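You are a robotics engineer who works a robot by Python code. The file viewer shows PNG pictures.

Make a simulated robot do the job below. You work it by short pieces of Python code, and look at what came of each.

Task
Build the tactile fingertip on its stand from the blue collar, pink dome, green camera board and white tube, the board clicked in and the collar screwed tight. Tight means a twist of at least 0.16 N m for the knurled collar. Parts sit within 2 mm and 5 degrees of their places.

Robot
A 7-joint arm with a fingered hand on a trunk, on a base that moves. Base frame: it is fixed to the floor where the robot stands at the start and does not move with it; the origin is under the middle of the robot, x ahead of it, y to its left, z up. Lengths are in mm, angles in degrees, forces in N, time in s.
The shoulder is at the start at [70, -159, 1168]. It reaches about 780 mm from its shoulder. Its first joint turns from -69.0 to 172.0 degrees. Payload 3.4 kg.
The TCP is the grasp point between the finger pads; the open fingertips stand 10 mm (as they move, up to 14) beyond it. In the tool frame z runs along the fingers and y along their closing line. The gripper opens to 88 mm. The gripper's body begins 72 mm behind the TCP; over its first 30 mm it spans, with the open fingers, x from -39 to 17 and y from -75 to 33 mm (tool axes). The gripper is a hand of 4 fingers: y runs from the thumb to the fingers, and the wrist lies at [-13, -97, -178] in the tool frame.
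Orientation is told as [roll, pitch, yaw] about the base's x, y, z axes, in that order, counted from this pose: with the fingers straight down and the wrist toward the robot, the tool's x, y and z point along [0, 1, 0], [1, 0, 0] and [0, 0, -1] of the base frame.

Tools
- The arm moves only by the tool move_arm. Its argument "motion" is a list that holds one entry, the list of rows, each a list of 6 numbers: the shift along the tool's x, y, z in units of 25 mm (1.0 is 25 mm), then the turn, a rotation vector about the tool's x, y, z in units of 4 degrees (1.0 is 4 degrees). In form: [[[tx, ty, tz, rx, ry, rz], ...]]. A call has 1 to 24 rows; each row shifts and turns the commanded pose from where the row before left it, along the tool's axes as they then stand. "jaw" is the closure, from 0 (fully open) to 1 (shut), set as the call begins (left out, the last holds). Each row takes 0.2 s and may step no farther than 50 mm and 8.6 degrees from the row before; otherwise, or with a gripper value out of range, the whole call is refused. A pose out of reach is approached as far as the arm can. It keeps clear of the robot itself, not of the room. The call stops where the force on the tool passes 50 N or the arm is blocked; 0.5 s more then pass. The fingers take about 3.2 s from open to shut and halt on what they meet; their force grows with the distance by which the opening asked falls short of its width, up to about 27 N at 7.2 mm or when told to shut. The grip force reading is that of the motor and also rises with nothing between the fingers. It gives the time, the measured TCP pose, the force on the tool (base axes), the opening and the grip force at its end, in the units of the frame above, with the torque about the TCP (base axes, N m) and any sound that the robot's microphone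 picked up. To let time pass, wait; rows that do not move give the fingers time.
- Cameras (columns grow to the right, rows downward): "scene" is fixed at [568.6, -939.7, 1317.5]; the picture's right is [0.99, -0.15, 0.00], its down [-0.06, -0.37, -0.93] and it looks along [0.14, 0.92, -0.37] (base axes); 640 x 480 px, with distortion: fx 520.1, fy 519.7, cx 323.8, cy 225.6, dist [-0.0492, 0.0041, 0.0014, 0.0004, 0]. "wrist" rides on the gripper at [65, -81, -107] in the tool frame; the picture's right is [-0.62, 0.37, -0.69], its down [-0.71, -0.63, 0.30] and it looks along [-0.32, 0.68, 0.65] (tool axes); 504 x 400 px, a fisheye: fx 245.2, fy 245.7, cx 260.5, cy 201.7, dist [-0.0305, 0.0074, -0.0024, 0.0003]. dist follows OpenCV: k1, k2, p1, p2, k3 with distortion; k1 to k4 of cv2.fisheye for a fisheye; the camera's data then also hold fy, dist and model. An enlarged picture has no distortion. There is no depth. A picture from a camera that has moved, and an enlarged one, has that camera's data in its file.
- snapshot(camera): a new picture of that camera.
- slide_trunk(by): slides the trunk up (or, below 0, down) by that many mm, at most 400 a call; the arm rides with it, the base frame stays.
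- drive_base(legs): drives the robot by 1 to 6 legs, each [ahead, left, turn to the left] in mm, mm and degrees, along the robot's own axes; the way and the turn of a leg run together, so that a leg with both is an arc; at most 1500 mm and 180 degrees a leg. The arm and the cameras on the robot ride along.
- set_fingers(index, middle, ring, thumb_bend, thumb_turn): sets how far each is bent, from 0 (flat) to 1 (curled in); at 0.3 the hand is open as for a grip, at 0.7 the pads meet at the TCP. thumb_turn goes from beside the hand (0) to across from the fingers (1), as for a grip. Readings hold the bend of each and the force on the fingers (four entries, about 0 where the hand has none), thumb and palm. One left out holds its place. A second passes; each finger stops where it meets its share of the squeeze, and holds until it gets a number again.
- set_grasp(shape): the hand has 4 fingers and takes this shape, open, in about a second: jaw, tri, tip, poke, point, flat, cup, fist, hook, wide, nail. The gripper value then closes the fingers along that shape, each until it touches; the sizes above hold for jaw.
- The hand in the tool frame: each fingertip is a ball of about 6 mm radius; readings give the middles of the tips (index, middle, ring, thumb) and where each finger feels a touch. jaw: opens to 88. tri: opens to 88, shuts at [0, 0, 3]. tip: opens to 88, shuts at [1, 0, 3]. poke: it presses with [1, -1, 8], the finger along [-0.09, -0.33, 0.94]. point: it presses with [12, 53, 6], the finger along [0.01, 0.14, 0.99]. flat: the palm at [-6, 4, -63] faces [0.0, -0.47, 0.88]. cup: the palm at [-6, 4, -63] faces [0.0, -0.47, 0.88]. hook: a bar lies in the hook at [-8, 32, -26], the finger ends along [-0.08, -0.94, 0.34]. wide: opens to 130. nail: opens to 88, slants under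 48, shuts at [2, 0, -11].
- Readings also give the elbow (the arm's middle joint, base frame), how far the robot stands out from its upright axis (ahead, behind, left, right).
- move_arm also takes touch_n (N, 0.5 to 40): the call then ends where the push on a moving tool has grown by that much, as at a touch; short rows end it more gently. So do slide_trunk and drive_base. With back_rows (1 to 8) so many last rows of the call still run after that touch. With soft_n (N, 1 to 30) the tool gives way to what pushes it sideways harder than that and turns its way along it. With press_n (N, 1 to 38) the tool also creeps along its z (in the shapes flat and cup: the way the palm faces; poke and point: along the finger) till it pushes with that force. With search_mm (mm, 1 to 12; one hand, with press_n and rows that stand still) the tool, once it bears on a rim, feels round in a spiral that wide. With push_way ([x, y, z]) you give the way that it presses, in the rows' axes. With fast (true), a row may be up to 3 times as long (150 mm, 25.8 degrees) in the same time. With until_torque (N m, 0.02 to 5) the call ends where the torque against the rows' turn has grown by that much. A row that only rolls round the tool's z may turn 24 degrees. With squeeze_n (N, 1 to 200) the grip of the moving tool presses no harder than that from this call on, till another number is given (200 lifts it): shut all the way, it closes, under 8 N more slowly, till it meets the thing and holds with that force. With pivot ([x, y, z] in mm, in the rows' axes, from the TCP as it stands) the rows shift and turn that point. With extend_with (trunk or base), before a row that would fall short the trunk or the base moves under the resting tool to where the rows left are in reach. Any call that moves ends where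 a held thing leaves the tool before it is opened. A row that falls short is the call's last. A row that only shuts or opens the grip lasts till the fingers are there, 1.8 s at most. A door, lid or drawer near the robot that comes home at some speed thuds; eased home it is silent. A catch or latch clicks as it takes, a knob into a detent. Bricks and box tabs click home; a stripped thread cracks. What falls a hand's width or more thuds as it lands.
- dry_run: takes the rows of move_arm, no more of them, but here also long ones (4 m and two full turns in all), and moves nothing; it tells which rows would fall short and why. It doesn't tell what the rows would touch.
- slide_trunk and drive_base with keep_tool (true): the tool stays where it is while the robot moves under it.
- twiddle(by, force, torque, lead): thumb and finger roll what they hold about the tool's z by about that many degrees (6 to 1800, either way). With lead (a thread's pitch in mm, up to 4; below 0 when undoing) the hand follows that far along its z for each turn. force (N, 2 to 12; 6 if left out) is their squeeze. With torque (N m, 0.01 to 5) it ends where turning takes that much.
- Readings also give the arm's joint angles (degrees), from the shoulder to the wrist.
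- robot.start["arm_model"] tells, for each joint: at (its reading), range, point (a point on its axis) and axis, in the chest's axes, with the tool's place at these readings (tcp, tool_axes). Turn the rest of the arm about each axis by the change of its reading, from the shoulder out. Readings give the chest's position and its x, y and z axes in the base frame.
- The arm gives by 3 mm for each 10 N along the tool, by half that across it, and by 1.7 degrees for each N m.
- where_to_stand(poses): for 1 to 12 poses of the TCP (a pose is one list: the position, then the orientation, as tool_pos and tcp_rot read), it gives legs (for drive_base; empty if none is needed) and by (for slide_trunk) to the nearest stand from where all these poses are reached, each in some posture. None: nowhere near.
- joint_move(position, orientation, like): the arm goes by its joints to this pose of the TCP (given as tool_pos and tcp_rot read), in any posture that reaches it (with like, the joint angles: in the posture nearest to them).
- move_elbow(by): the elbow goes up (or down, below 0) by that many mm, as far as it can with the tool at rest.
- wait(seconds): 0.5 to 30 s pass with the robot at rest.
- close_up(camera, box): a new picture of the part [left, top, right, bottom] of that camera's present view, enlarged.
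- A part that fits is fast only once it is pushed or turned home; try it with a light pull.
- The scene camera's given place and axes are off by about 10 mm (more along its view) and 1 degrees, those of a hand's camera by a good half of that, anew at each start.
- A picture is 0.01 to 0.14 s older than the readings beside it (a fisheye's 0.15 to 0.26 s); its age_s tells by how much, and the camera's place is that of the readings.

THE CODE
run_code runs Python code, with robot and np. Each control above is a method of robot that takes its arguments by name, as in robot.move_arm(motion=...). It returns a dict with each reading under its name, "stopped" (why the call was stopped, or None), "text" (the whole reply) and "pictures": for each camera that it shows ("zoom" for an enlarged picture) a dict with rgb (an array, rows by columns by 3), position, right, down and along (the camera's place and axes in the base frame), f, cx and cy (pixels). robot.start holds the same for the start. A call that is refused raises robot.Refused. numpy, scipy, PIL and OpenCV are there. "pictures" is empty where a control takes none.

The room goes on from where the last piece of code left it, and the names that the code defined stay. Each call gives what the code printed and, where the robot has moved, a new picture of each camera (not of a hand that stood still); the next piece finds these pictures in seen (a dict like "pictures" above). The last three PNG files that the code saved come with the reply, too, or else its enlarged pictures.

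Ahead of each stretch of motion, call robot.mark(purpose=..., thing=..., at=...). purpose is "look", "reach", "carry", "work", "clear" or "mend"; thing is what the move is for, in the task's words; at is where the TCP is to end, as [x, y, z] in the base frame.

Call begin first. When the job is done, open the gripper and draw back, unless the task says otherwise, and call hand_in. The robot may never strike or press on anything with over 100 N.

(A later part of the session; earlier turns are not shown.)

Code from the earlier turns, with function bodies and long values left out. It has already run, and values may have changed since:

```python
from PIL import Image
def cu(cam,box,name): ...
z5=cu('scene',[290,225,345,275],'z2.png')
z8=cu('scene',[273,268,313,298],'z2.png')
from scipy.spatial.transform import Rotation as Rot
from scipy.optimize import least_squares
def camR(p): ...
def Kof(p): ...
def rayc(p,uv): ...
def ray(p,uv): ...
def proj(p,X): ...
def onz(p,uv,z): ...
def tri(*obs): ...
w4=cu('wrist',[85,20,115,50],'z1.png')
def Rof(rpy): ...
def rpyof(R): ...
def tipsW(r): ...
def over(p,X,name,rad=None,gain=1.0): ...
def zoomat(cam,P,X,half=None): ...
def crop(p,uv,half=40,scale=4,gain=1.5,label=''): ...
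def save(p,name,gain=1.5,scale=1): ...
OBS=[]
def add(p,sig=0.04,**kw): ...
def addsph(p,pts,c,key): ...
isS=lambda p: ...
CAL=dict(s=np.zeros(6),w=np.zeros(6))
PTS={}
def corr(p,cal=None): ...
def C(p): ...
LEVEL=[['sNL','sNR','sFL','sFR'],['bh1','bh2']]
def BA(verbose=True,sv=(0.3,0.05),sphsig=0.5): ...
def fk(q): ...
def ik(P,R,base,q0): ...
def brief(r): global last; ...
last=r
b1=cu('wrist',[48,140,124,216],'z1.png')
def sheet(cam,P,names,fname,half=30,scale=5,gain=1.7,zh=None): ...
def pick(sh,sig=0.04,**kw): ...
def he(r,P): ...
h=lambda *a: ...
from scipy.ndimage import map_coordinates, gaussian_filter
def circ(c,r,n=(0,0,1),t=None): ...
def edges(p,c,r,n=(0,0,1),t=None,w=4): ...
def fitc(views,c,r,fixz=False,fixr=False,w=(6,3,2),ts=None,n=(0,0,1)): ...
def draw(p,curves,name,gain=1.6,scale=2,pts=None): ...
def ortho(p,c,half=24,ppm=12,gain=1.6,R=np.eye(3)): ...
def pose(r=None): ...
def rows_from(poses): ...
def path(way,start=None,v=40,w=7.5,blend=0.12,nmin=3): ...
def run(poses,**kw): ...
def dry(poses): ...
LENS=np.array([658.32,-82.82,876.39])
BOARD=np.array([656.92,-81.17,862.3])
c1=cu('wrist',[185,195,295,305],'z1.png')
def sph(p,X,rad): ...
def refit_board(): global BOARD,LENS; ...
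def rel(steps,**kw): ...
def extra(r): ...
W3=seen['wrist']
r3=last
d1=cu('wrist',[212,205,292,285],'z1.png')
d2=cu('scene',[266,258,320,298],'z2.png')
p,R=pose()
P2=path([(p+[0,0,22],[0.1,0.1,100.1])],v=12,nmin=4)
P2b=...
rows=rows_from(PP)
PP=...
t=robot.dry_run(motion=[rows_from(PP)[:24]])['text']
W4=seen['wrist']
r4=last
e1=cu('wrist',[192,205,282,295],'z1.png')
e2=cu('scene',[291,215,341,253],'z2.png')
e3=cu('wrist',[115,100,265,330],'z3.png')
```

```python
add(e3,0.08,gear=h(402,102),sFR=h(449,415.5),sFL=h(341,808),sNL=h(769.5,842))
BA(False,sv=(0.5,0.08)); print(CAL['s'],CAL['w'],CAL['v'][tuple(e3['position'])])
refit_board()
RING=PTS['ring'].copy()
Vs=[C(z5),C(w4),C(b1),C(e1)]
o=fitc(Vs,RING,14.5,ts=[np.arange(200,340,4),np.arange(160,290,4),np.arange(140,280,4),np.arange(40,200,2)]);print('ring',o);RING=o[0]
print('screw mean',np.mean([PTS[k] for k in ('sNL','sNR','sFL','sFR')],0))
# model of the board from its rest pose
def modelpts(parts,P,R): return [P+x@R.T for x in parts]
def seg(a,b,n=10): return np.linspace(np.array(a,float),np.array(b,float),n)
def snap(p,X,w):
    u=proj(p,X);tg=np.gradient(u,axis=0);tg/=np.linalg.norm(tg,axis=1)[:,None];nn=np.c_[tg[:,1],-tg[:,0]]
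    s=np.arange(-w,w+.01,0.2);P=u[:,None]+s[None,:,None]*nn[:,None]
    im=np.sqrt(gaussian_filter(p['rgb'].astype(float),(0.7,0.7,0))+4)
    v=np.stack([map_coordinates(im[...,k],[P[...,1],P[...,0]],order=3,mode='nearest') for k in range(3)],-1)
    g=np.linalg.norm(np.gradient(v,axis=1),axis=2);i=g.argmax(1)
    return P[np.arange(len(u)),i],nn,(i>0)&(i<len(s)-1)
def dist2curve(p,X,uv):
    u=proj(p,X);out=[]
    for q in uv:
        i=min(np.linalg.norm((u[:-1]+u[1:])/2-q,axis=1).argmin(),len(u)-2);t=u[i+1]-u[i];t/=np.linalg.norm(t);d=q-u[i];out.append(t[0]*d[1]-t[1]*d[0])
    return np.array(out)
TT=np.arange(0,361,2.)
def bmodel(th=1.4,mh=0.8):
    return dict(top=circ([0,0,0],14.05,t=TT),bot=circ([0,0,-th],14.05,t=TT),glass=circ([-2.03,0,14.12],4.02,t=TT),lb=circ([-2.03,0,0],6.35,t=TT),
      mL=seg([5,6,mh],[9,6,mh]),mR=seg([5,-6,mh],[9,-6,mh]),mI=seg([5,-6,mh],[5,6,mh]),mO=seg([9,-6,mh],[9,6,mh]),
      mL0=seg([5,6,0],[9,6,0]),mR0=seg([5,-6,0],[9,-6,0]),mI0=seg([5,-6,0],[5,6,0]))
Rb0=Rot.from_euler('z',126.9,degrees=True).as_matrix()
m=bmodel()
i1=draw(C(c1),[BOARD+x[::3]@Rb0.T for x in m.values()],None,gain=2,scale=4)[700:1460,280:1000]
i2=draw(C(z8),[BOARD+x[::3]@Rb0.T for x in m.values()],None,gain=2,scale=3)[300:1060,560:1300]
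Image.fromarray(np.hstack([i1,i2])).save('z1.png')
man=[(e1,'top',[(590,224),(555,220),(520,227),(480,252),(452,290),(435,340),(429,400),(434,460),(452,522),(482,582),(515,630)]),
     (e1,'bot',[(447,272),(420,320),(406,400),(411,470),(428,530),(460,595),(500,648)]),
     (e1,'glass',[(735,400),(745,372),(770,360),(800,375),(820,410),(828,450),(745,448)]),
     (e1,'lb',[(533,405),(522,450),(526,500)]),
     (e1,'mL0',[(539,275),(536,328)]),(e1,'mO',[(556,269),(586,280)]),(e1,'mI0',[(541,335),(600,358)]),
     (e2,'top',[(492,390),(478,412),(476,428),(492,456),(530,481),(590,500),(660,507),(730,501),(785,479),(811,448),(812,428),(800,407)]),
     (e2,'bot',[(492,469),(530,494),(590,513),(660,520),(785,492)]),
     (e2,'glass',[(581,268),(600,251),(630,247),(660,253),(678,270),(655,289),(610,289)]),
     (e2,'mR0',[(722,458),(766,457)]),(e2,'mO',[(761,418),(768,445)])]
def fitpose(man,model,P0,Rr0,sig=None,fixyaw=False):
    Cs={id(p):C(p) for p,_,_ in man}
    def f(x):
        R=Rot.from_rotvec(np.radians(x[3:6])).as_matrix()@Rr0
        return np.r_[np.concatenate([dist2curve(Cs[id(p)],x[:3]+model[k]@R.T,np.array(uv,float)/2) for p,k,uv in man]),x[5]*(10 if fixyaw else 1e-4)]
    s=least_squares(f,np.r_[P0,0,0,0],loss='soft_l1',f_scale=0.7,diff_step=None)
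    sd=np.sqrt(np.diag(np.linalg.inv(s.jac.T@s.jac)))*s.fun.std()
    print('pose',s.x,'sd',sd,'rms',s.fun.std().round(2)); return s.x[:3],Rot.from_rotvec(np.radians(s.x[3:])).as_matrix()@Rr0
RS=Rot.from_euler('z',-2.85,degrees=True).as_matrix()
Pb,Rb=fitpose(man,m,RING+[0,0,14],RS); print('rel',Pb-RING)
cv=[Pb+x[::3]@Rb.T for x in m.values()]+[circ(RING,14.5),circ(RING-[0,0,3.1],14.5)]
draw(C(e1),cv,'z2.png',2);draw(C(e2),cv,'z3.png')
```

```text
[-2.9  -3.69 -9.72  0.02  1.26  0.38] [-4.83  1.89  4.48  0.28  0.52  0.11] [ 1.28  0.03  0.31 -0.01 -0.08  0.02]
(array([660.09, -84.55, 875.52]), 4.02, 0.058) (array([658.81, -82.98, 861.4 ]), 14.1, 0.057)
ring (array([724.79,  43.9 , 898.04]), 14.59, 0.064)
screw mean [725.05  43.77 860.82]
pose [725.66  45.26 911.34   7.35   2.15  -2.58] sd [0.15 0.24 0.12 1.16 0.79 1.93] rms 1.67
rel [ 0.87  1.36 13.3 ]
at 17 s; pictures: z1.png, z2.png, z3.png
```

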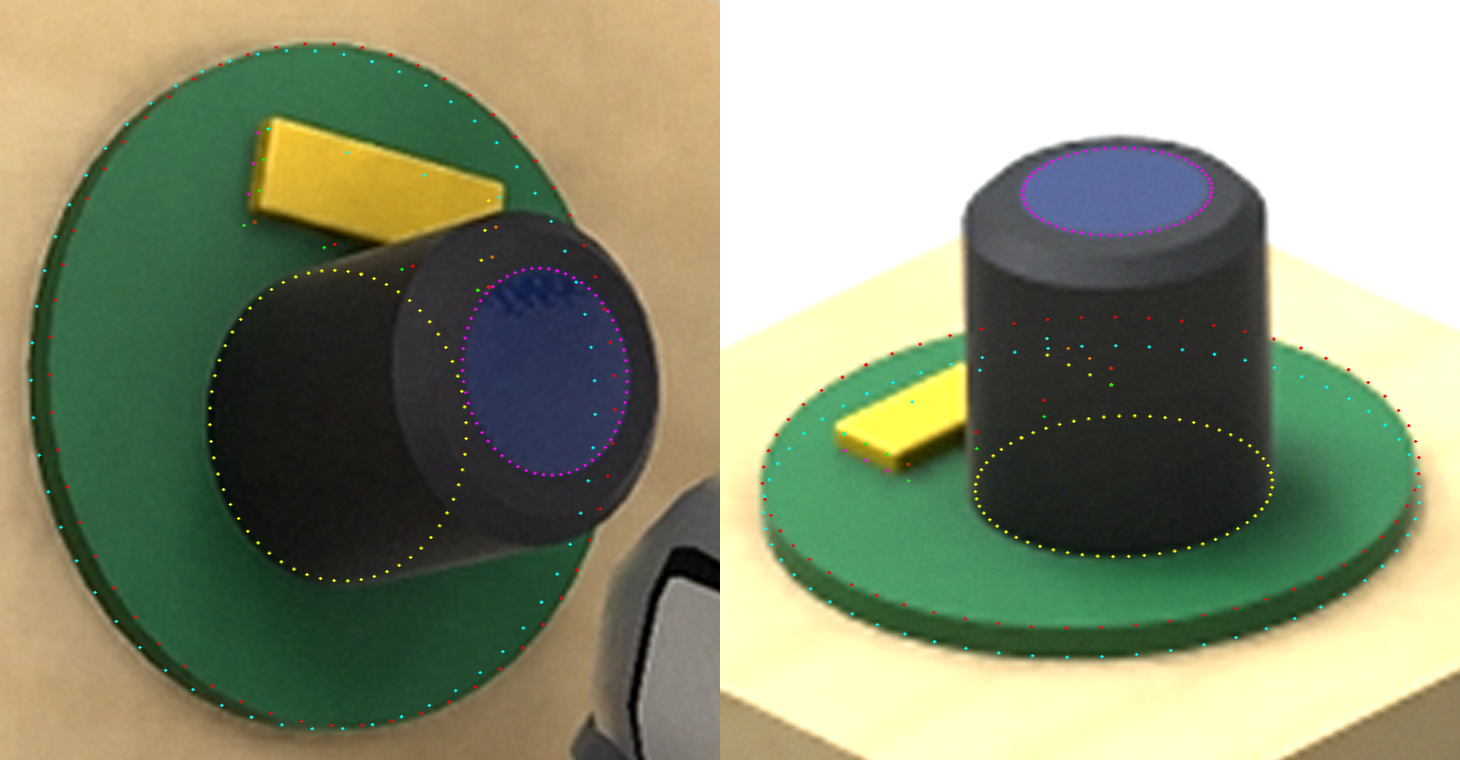

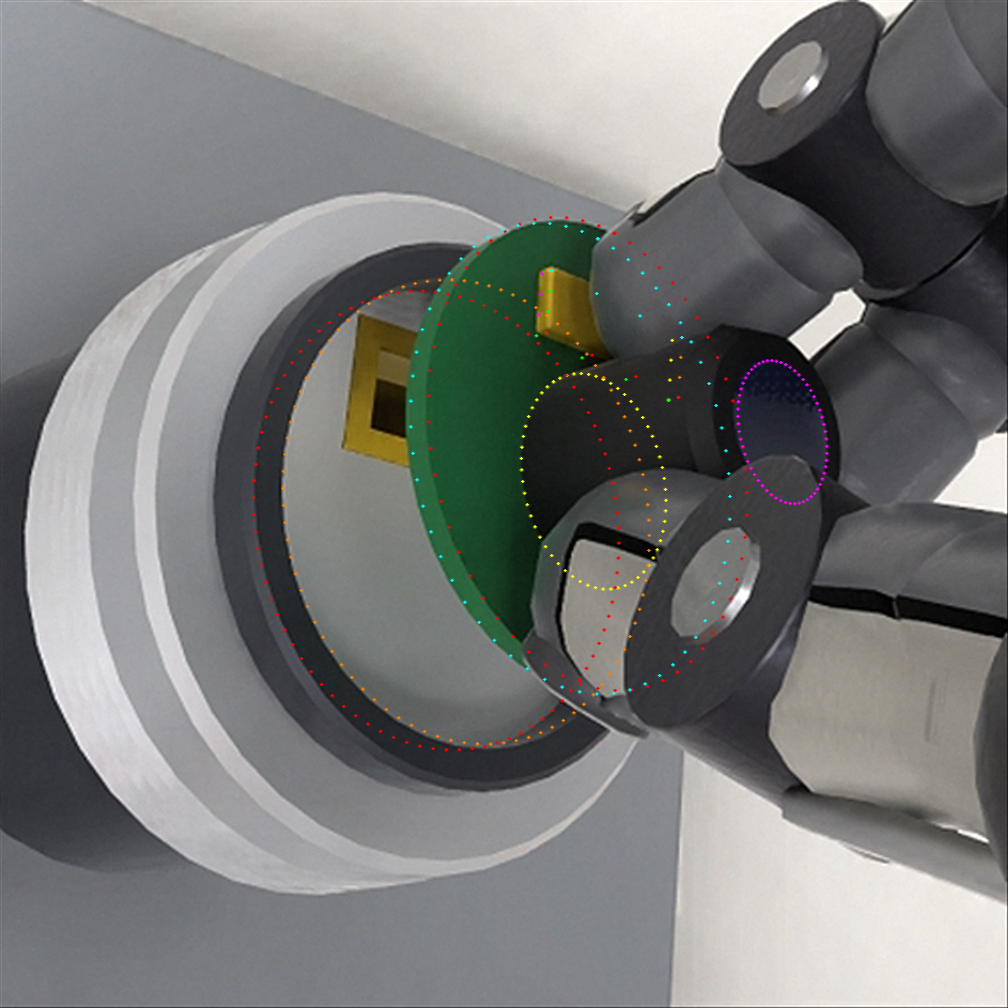

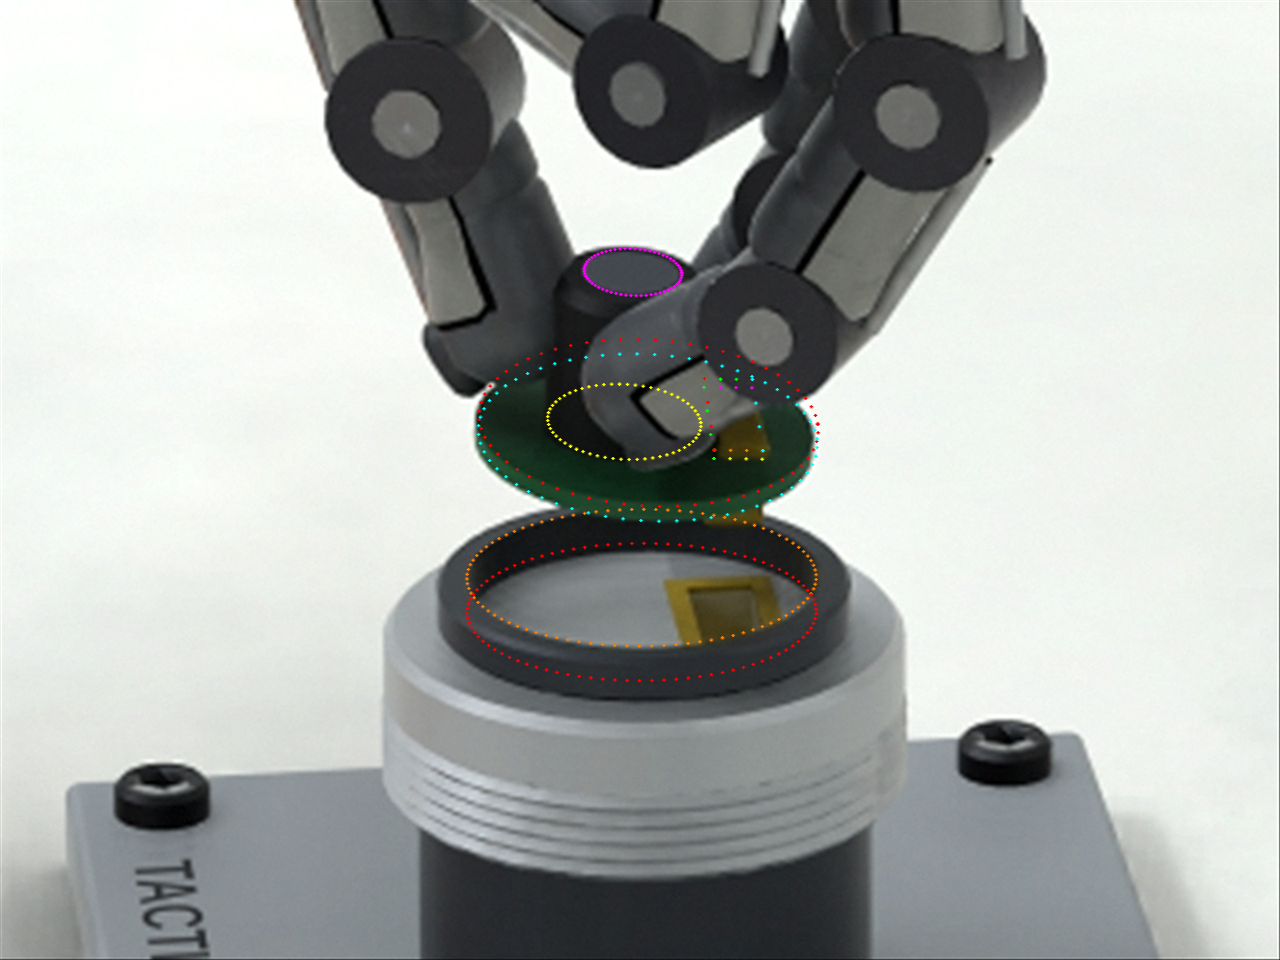

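```python
add(e1,0.03,fA=h(343,449),fB=h(360,314)); add(e2,0.006,fA=h(665,580),fB=h(771.5,576)); add(b1,0.03,fA=h(594,425),fB=h(634,407),fC=h(698,466),fD=h(658,485))
LEVEL.append(['fA','fB','fC','fD'])
OBS[:]=[o for o in OBS if o[0]!='ring']
BA(False,sv=(0.7,0.1)); print(CAL['s'],CAL['w'],CAL['v'][tuple(e3['position'])])
for k in ('fA','fB','fC','fD'): print(k,PTS[k],proj(C(e1),PTS[k])*2,proj(C(e2),PTS[k])*2)
SC=np.mean([PTS[k] for k in ('sNL','sNR','sFL','sFR')],0);print('screw mean',SC)
Vs=[C(e2),C(w4),C(b1),C(e1)]
o=fitc(Vs,RING,14.5,ts=[np.arange(200,340,3),np.arange(160,290,8),np.arange(140,280,4),np.arange(60,190,2)]);print('ring',o);RING=o[0]
print('floor',fitc(Vs[:3],RING-[0,0,3.8],14.5,fixr=True,ts=[np.arange(70,150,2),np.arange(50,110,4),np.arange(40,110,4)],w=(3,2)))
def bmodel(th=1.4,mh=0.8,a=5.4,b=9.25,l=5.9):
    return dict(top=circ([0,0,0],14.05,t=TT),bot=circ([0,0,-th],14.05,t=TT),glass=circ([-2.03,0,14.12],4.02,t=TT),lb=circ([-2.03,0,0],6.4,t=TT),
      mL=seg([a,l,mh],[b,l,mh]),mR=seg([a,-l,mh],[b,-l,mh]),mI=seg([a,-l,mh],[a,l,mh]),mO=seg([b,-l,mh],[b,l,mh]),
      mL0=seg([a,l,0],[b,l,0]),mR0=seg([a,-l,0],[b,-l,0]),mI0=seg([a,-l,0],[a,l,0]))
m=bmodel()
Pb,Rb=fitpose(man,m,RING+[0,0,14],RS); print('rel',Pb-RING)
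def autofit(spec,model,P,R,ws=(3,2,2),Rref=None):
    Rref=RS if Rref is None else Rref
    for w in ws:
        mm=[]
        for p,k,sl in spec:
            X=P+(model[k] if sl is None else model[k][(np.arange(sl[0],sl[1],4)%360)//2])@R.T
            uv,_,ok=snap(C(p),X,w)
            if ok.sum(): mm.append((p,k,uv[ok]*2))
        P,R=fitpose(mm,model,P,Rref)
    return P,R
spec=[(e1,'top',(10,165)),(e1,'bot',(55,165)),(e1,'glass',(-40,140)),(e1,'lb',(50,150)),(e1,'mL0',None),
      (e2,'top',(200,330)),(e2,'top',(145,170)),(e2,'top',(0,18)),(e2,'bot',(185,240)),(e2,'bot',(315,345)),(e2,'glass',(0,360)),(e2,'mR0',None)]
Pb,Rb=autofit(spec,m,Pb,Rb);print('rel',Pb-RING)
cv=[Pb+x[::3]@Rb.T for x in m.values()]+[circ(RING,14.55),circ(RING-[0,0,3.9],14.55)]
draw(C(e1),cv,'z2.png',2);draw(C(e2),cv,'z3.png')
```

```text
[-3.24 -3.97 -9.5   0.01  1.29  0.34] [-4.87  1.87  4.43  0.27  0.52  0.11] [ 1.95  0.13  0.46 -0.02 -0.03  0.04]
fA [728.25  51.7  894.23] [[343.13 448.28]] [[664.71 580.17]]
fB [737.17  51.2  894.18] [[359.93 313.8 ]] [[770.75 575.95]]
fC [736.23  35.18 894.2 ] [[551.78 378.97]] [[792.5  651.24]]
fD [727.52  35.77 894.2 ] [[539.44 504.16]] [[687.38 655.47]]
screw mean [725.35  43.79 860.84]
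ring (array([725.22,  43.87, 897.95]), 14.56, 0.036)
floor (array([725.35,  44.29, 894.  ]), 14.5, 0.097)
pose [726.08  45.43 911.41   7.98   2.57  -2.03] sd [0.14 0.26 0.14 1.26 0.8  1.55] rms 1.98
rel [ 0.86  1.55 13.46]
pose [726.04  45.38 911.4    7.05   2.54  -1.53] sd [0.04 0.06 0.03 0.28 0.23 0.48] rms 1.14
pose [726.07  45.3  911.38   6.49   2.68  -1.57] sd [0.03 0.04 0.02 0.19 0.16 0.34] rms 0.85
pose [726.09  45.24 911.36   6.07   2.97  -1.78] sd [0.02 0.04 0.02 0.17 0.13 0.32] rms 0.83
rel [ 0.87  1.36 13.41]
at 17 s; pictures: z2.png, z3.png
```

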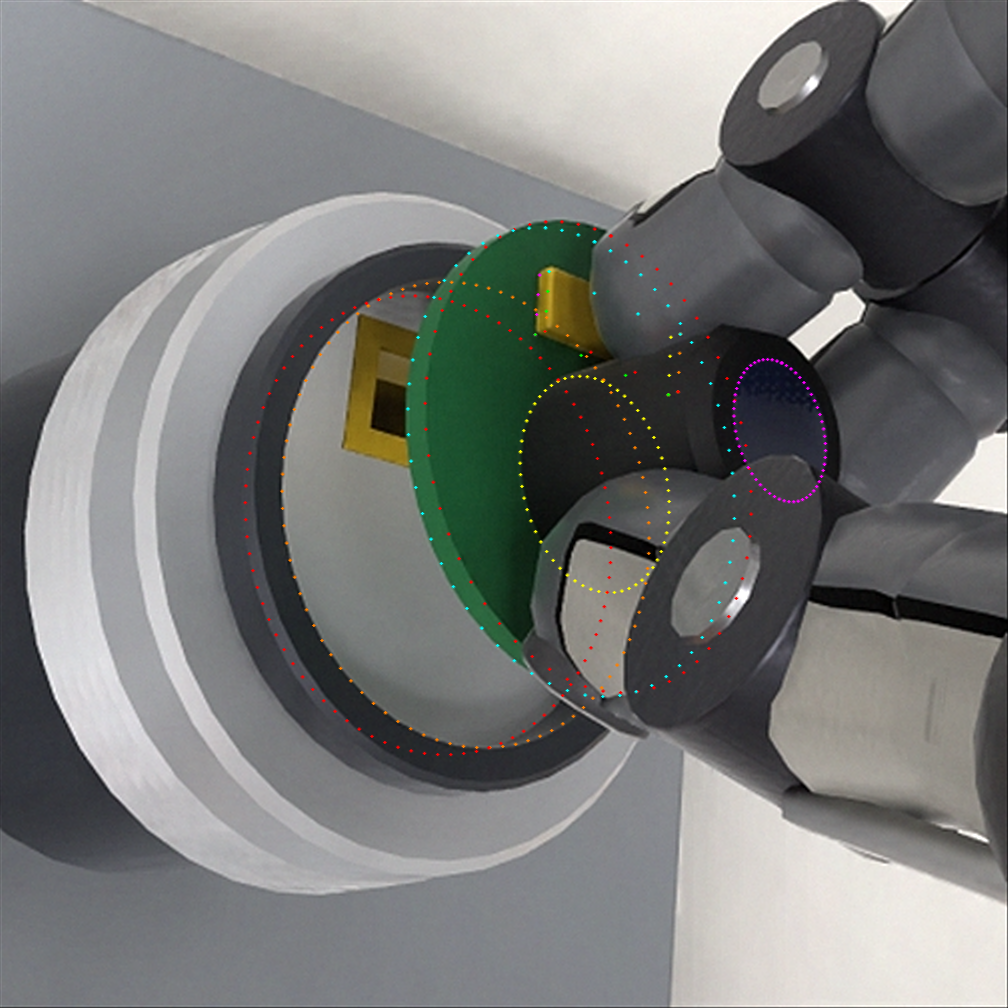

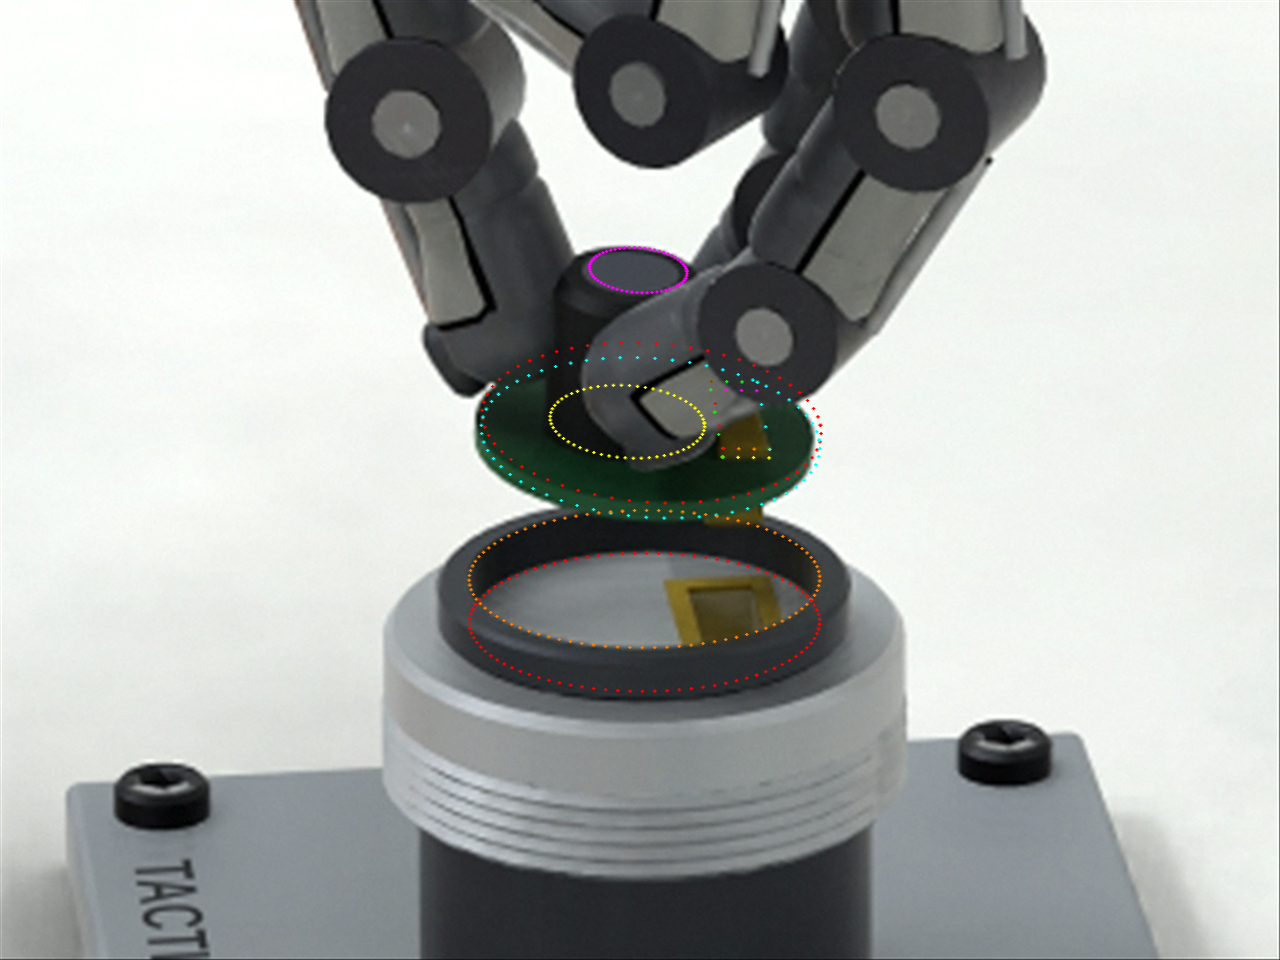

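```python
def objmove(Po,dR,Pt,n=4,settle=2,**kw):
    """move so that the held object's point Po goes to Pt and it turns by world rotvec dR (deg)"""
    p,R=pose(); poses=[]
    for s in np.linspace(0,1,n+1):
        s=s*s*(3-2*s); Q=Rot.from_rotvec(np.radians(np.array(dR,float))*s).as_matrix()
        poses.append((Po+(np.array(Pt)-Po)*s+Q@(p-Po),Q@R))
    return run(poses+[poses[-1]]*settle,**kw)
r=objmove(np.array([725.8,45.25,911.4]),[-6.3,-2.7,1.6],[725.25,43.85,902.3]); extra(r)
```

```text
{'stopped': None, 'clock': 17.9, 'tool_pos': [721.4, 43.5, 913.8], 'tcp_rot': [-4.0, -5.5, -28.2], 'ft_force': [0.8, -0.6, 0.3], 'torque': [0.0, 0.0, -0.03], 'finger_gap': 3.9, 'finger_force': 16.0, 'joint angles': [134.2, 47.0, 16.7, 121.6, 44.6, 55.0, -64.7], 'robot x, y, heading': [238.1, 316.4, -0.4], 'chest position': [240.0, 313.5, 1169.4]}
mean force: [-0.22, -0.29, -0.54]
bend: [0.68, 0.7, 1.0, 0.66, 1.0]
finger forces: [10.4, 9.4, 0.0, 0.1, 14.0, 0.0]
fingertips: [[5.8, 7.1, 3.9], [-9.3, 5.7, 2.8], [-21.2, -3.9, -54.7], [-1.2, -10.7, 2.6]]
touch: [[3.1, 4.7, 3.9], [-5.4, 3.4, 4.4], -, [-0.9, -5.7, 1.4]]
joints allow a turn about the tool's z of: [330.0, -230.0]
at 18 s; pictures: scene, wrist
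```

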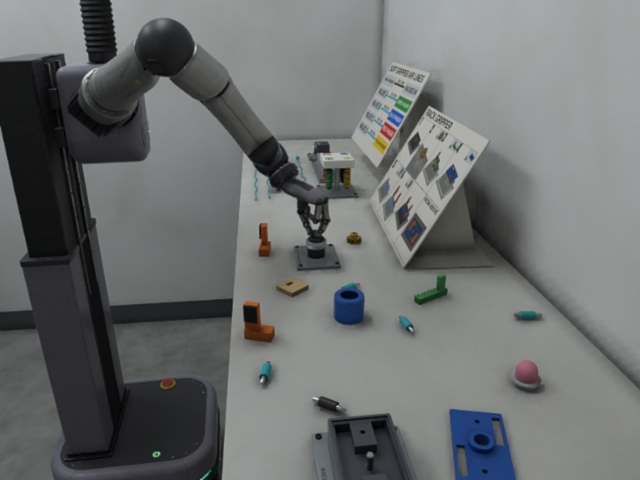

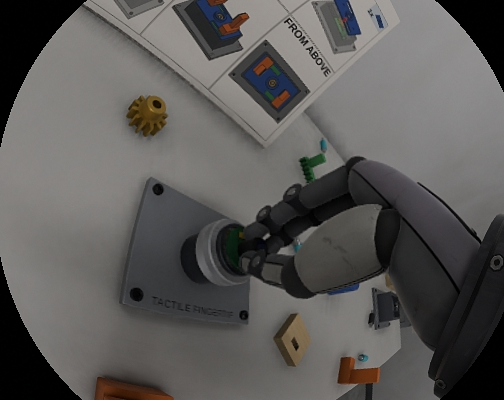

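```python
W5=seen['wrist']; r5=last; he(r5,W5)
f1=cu('wrist',[192,205,282,295],'z1.png')
f2=cu('scene',[291,215,341,253],'z2.png')
CAL['v'][tuple(f1['position'])]=CAL['v'][tuple(e1['position'])].copy()
Pg=np.array([725.25,43.85,902.3])
cv=[Pg+x[::3]@RS.T for x in m.values()]+[circ(RING,14.55),circ(RING-[0,0,3.9],14.55)]
draw(C(f1),cv,'z1.png',2,pts=[PTS['fA'],PTS['fB']]);draw(C(f2),cv,'z2.png')
```

```text
hand-eye [  65.51  -80.95 -106.25] [-0.    0.05  0.15]
at 18 s; pictures: z1.png, z2.png
```

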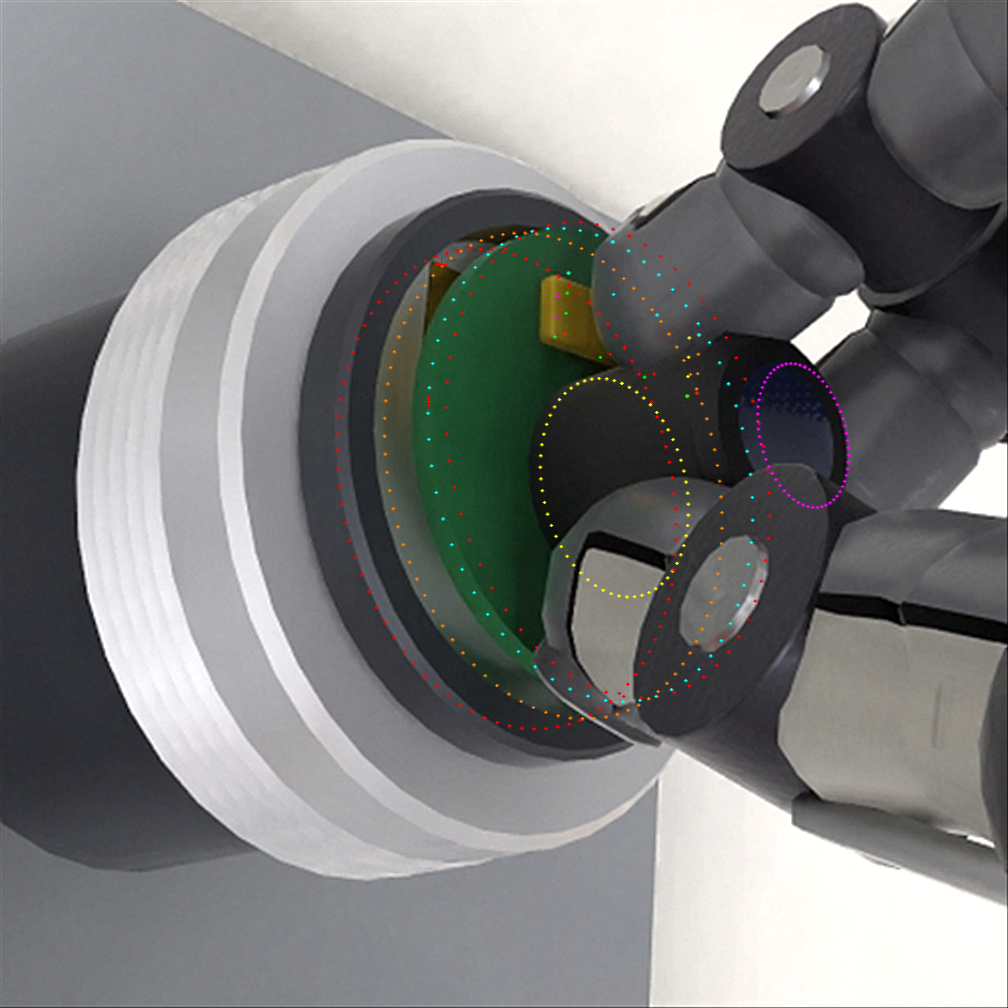

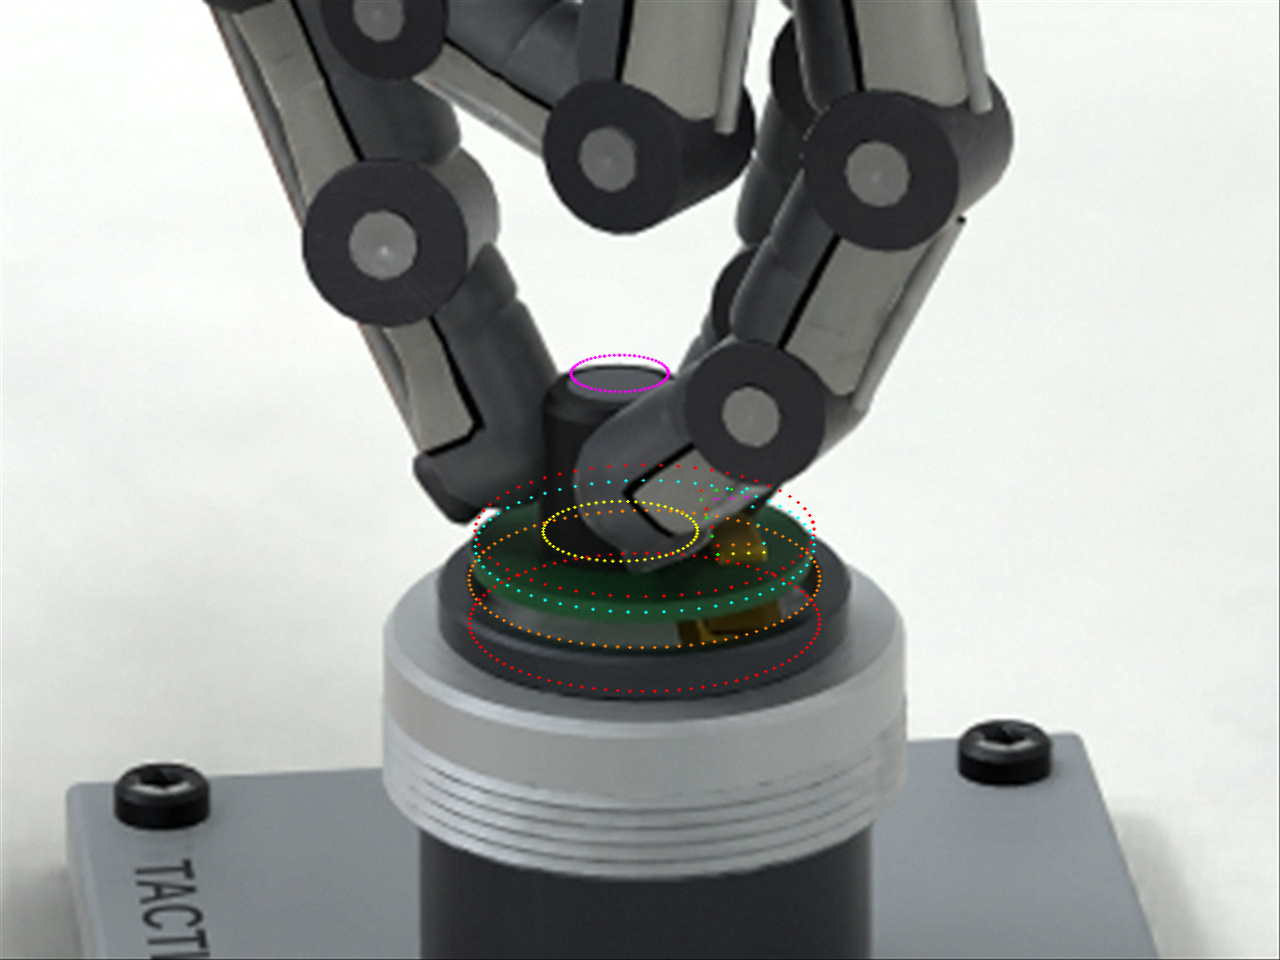

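```python
f3=robot.close_up(camera='wrist',box=[115,100,265,330])['pictures']['zoom']
def align_view(p,curves,ws=(8,4,2),prior=1.5):
    key=tuple(p['position']); v0=CAL['v'].get(key,np.zeros(6)).copy(); CAL['v'][key]=v0.copy()
    for w in ws:
        E=[]
        for X in curves:
            uv,_,ok=snap(C(p),X,w);E.append(uv[ok])
        def f(x):
            CAL['v'][key]=np.r_[x,v0[3:]];q=C(p)
            return np.r_[np.concatenate([dist2curve(q,X,e) for X,e in zip(curves,E) if len(e)]),(x-v0[:3])/prior*3]
        s=least_squares(f,CAL['v'][key][:3],loss='soft_l1',f_scale=0.5);f(s.x)
    print('view shift',s.x,'med',np.median(abs(s.fun)).round(2))
CAL['v'][tuple(f1['position'])]=np.array([1.2,0,0.4,0,0,0])
align_view(f1,[circ(RING,14.55,t=np.arange(60,185,3))])
spec=[(f1,'top',(10,45)),(f1,'bot',(55,165)),(f1,'glass',(-40,140)),(f1,'lb',(50,150)),(f1,'mL0',None),
      (f2,'top',(200,330)),(f2,'top',(140,170)),(f2,'top',(0,25)),(f2,'bot',(215,310)),(f2,'glass',(100,300)),(f2,'mR0',None)]
Pb,Rb=autofit(spec,m,Pg-[0,0,0.8],RS,ws=(5,3,2,2));print('rel',Pb-RING)
cv=[Pb+x[::3]@Rb.T for x in m.values()]+[circ(RING,14.55),circ(RING-[0,0,3.9],17.2)]
draw(C(f1),cv,'z1.png',2,pts=[PTS['fA'],PTS['fB']]);draw(C(f2),cv,'z2.png')
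```

```text
view shift [ 1.96 -0.7   0.52] med 0.14
pose [725.06  43.22 901.5   -1.35   0.6    1.37] sd [0.08 0.09 0.04 0.33 0.29 0.63] rms 1.41
pose [725.09  43.11 901.47  -1.66   0.61   1.64] sd [0.04 0.05 0.03 0.19 0.16 0.41] rms 1.03
pose [725.15  43.06 901.45  -1.82   0.51   1.93] sd [0.03 0.04 0.02 0.14 0.13 0.31] rms 0.78
pose [725.16  43.06 901.45  -1.83   0.49   1.96] sd [0.03 0.04 0.02 0.13 0.13 0.3 ] rms 0.74
rel [-0.07 -0.82  3.5 ]
at 18 s; pictures: z1.png, z2.png
```

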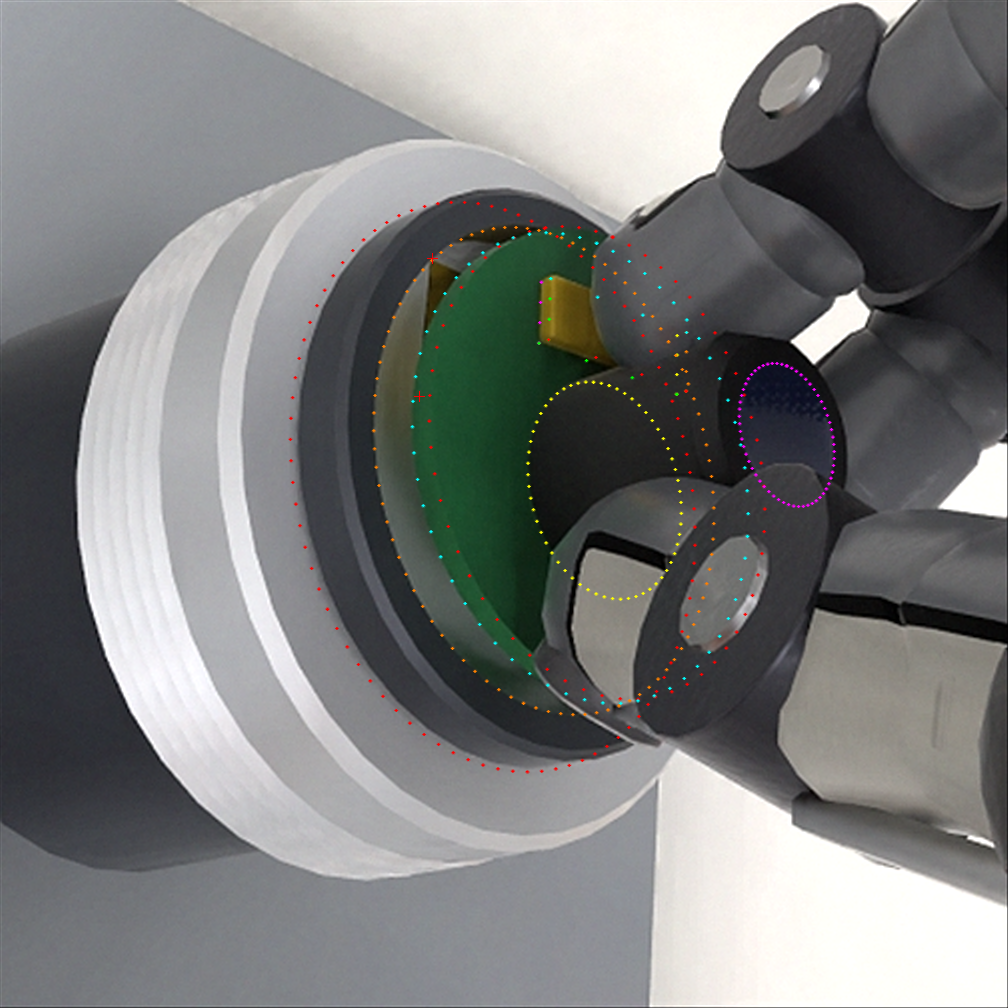

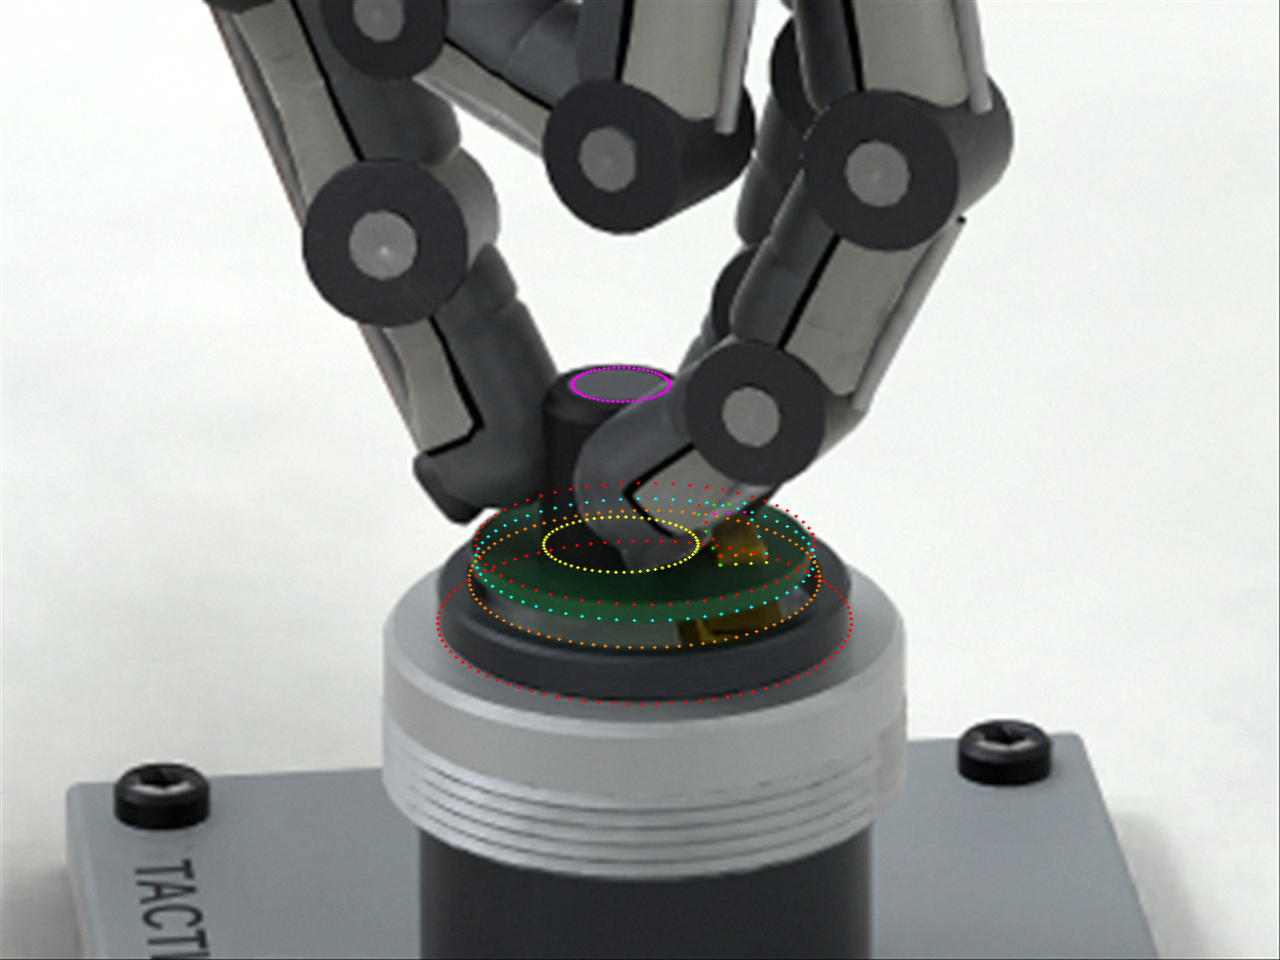

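```python
def objposes(Po,dR,Pt,n=4,start=None):
    p,R=start or pose(); poses=[]
    for s in np.linspace(0,1,n+1):
        s=s*s*(3-2*s); Q=Rot.from_rotvec(np.radians(np.array(dR,float))*s).as_matrix()
        poses.append((Po+(np.array(Pt)-Po)*s+Q@(p-Po),Q@R))
    return poses
def down(poses,steps):
    for d in steps: poses=poses+[(poses[-1][0]-[0,0,d],poses[-1][1])]
    return poses
PP=down(objposes(Pb,[1.5,-0.4,-1.2],[725.25,43.8,900.7],n=2),[0.6]*10)
r=run(PP,touch_n=4); extra(r)
g1=cu('wrist',[192,205,282,295],'z1.png');save(g1,'z1.png',2,1.5)
g2=cu('scene',[291,215,341,253],'z2.png');save(g2,'z2.png',1.7,1.5)
```

```text
{'stopped': "stopped in row 10: the force on the tool changed by as much as was asked; the commanded pose now lies on the row's line, as far along as the tool got", 'clock': 20.4, 'tool_pos': [720.7, 40.2, 909.3], 'tcp_rot': [-2.9, -5.1, -29.6], 'ft_force': [-0.3, -3.9, 0.0], 'torque': [-0.09, 0.02, -0.07], 'finger_gap': 2.7, 'finger_force': 16.0, 'joint angles': [133.6, 47.6, 16.7, 121.3, 44.5, 54.9, -63.6], 'robot x, y, heading': [238.1, 316.3, -0.4], 'chest position': [239.2, 311.8, 1168.0]}
bend: [0.68, 0.69, 1.0, 0.66, 1.0]
finger forces: [11.6, 18.8, 0.0, 0.0, 13.4, 0.0]
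fingertips: [[9.4, 7.6, 4.6], [-4.2, 6.2, 3.5], [-21.2, -3.9, -54.7], [0.0, -9.9, 2.0]]
touch: [[7.0, 5.6, 4.3], [-1.8, 4.5, 6.8], -, [1.2, -6.8, 2.3]]
joints allow a turn about the tool's z of: [330.0, -230.0]
stopped in row 10: the force on the tool changed by as much as was asked; the commanded pose now lies on the row's line, as far along as the tool got
at 20 s; pictures: scene, wrist, z1.png, z2.png
```

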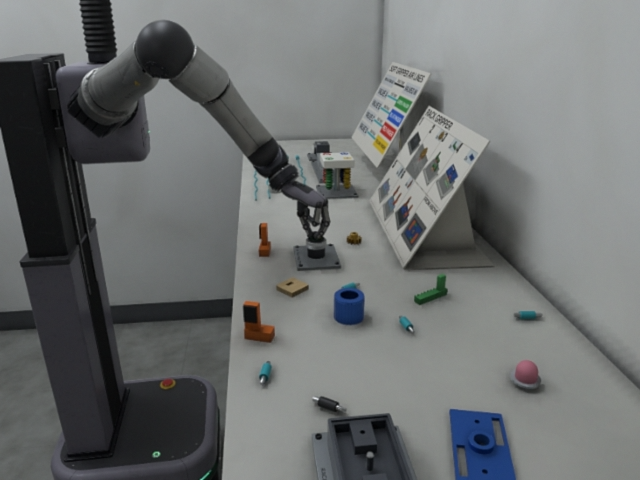

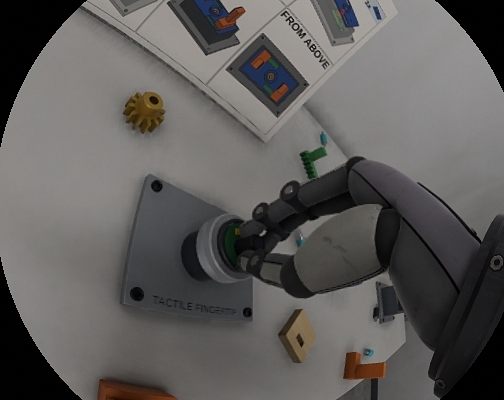

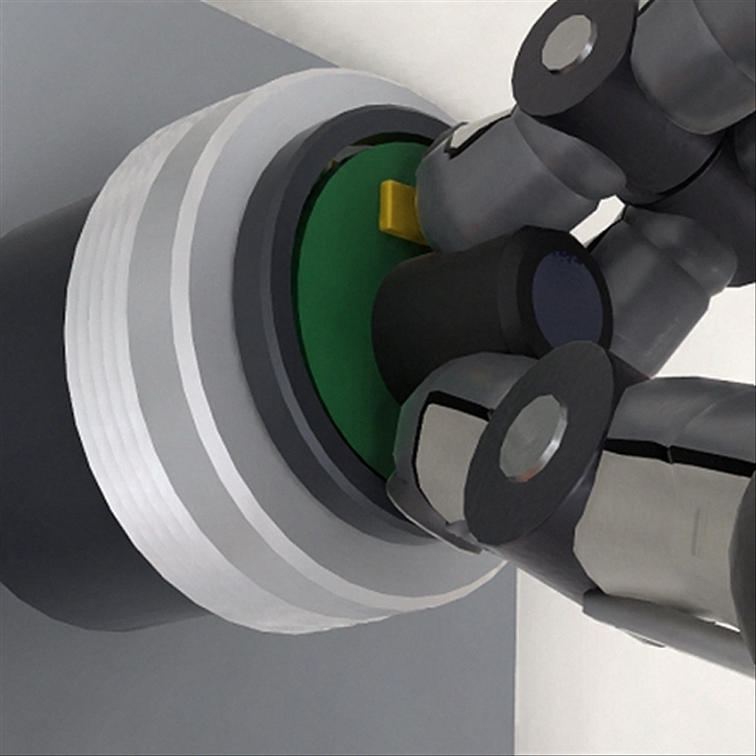

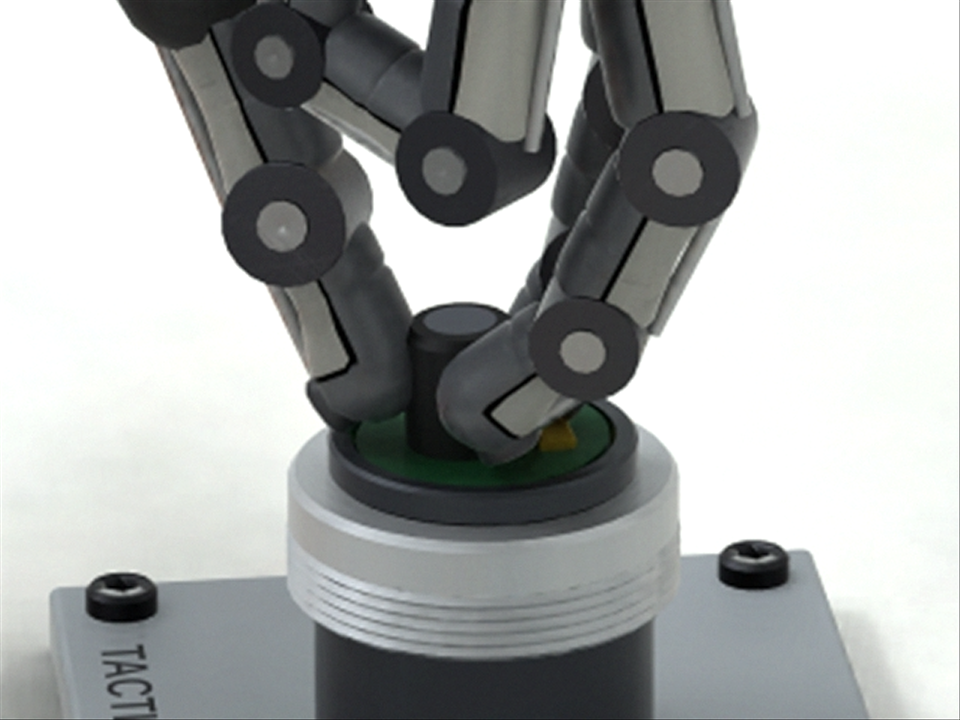

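```python
p,R=pose(); dn=[float(v) for v in R.T@[0,0,-1.]]
robot.mark(purpose='work',thing='green camera board',at=[float(p[0]),float(p[1]),float(p[2]-2.5)])
r=rel([[0,0,0]]*7,press_n=13,push_way=dn); extra(r)
g1=cu('wrist',[192,205,282,295],'z1.png');save(g1,'z1.png',2,1.5)
g2=cu('scene',[291,215,341,253],'z2.png')
SEAT=np.array([725.25,43.87,895.5])
draw(C(g2),[SEAT+m[k][::3]@RS.T for k in ('top','glass','mR')],'z2.png')
```

```text
{'stopped': None, 'clock': 22.0, 'tool_pos': [721.1, 43.0, 906.3], 'tcp_rot': [-2.8, -5.5, -29.4], 'ft_force': [0.6, -0.2, 12.9], 'torque': [0.02, -0.01, 0.01], 'finger_gap': 5.1, 'finger_force': 16.2, 'joint angles': [132.4, 47.4, 17.1, 120.9, 43.2, 54.7, -62.5], 'robot x, y, heading': [238.1, 316.4, -0.4], 'chest position': [239.9, 313.9, 1168.2]}
mean force: [-0.23, -1.36, 9.35]
bend: [0.68, 0.7, 1.0, 0.66, 1.0]
finger forces: [18.7, 11.8, 0.0, 0.1, 26.6, 0.0]
fingertips: [[5.5, 6.4, 3.8], [-9.3, 5.9, 3.0], [-21.2, -3.9, -54.7], [-2.5, -9.7, 0.9]]
touch: [[5.2, 6.2, 5.3], [-6.0, 3.9, 3.9], -, [-1.9, -6.9, 2.1]]
joints allow a turn about the tool's z of: [330.0, -230.0]
heard: snap
at 22 s; pictures: scene, wrist, z1.png, z2.png
```

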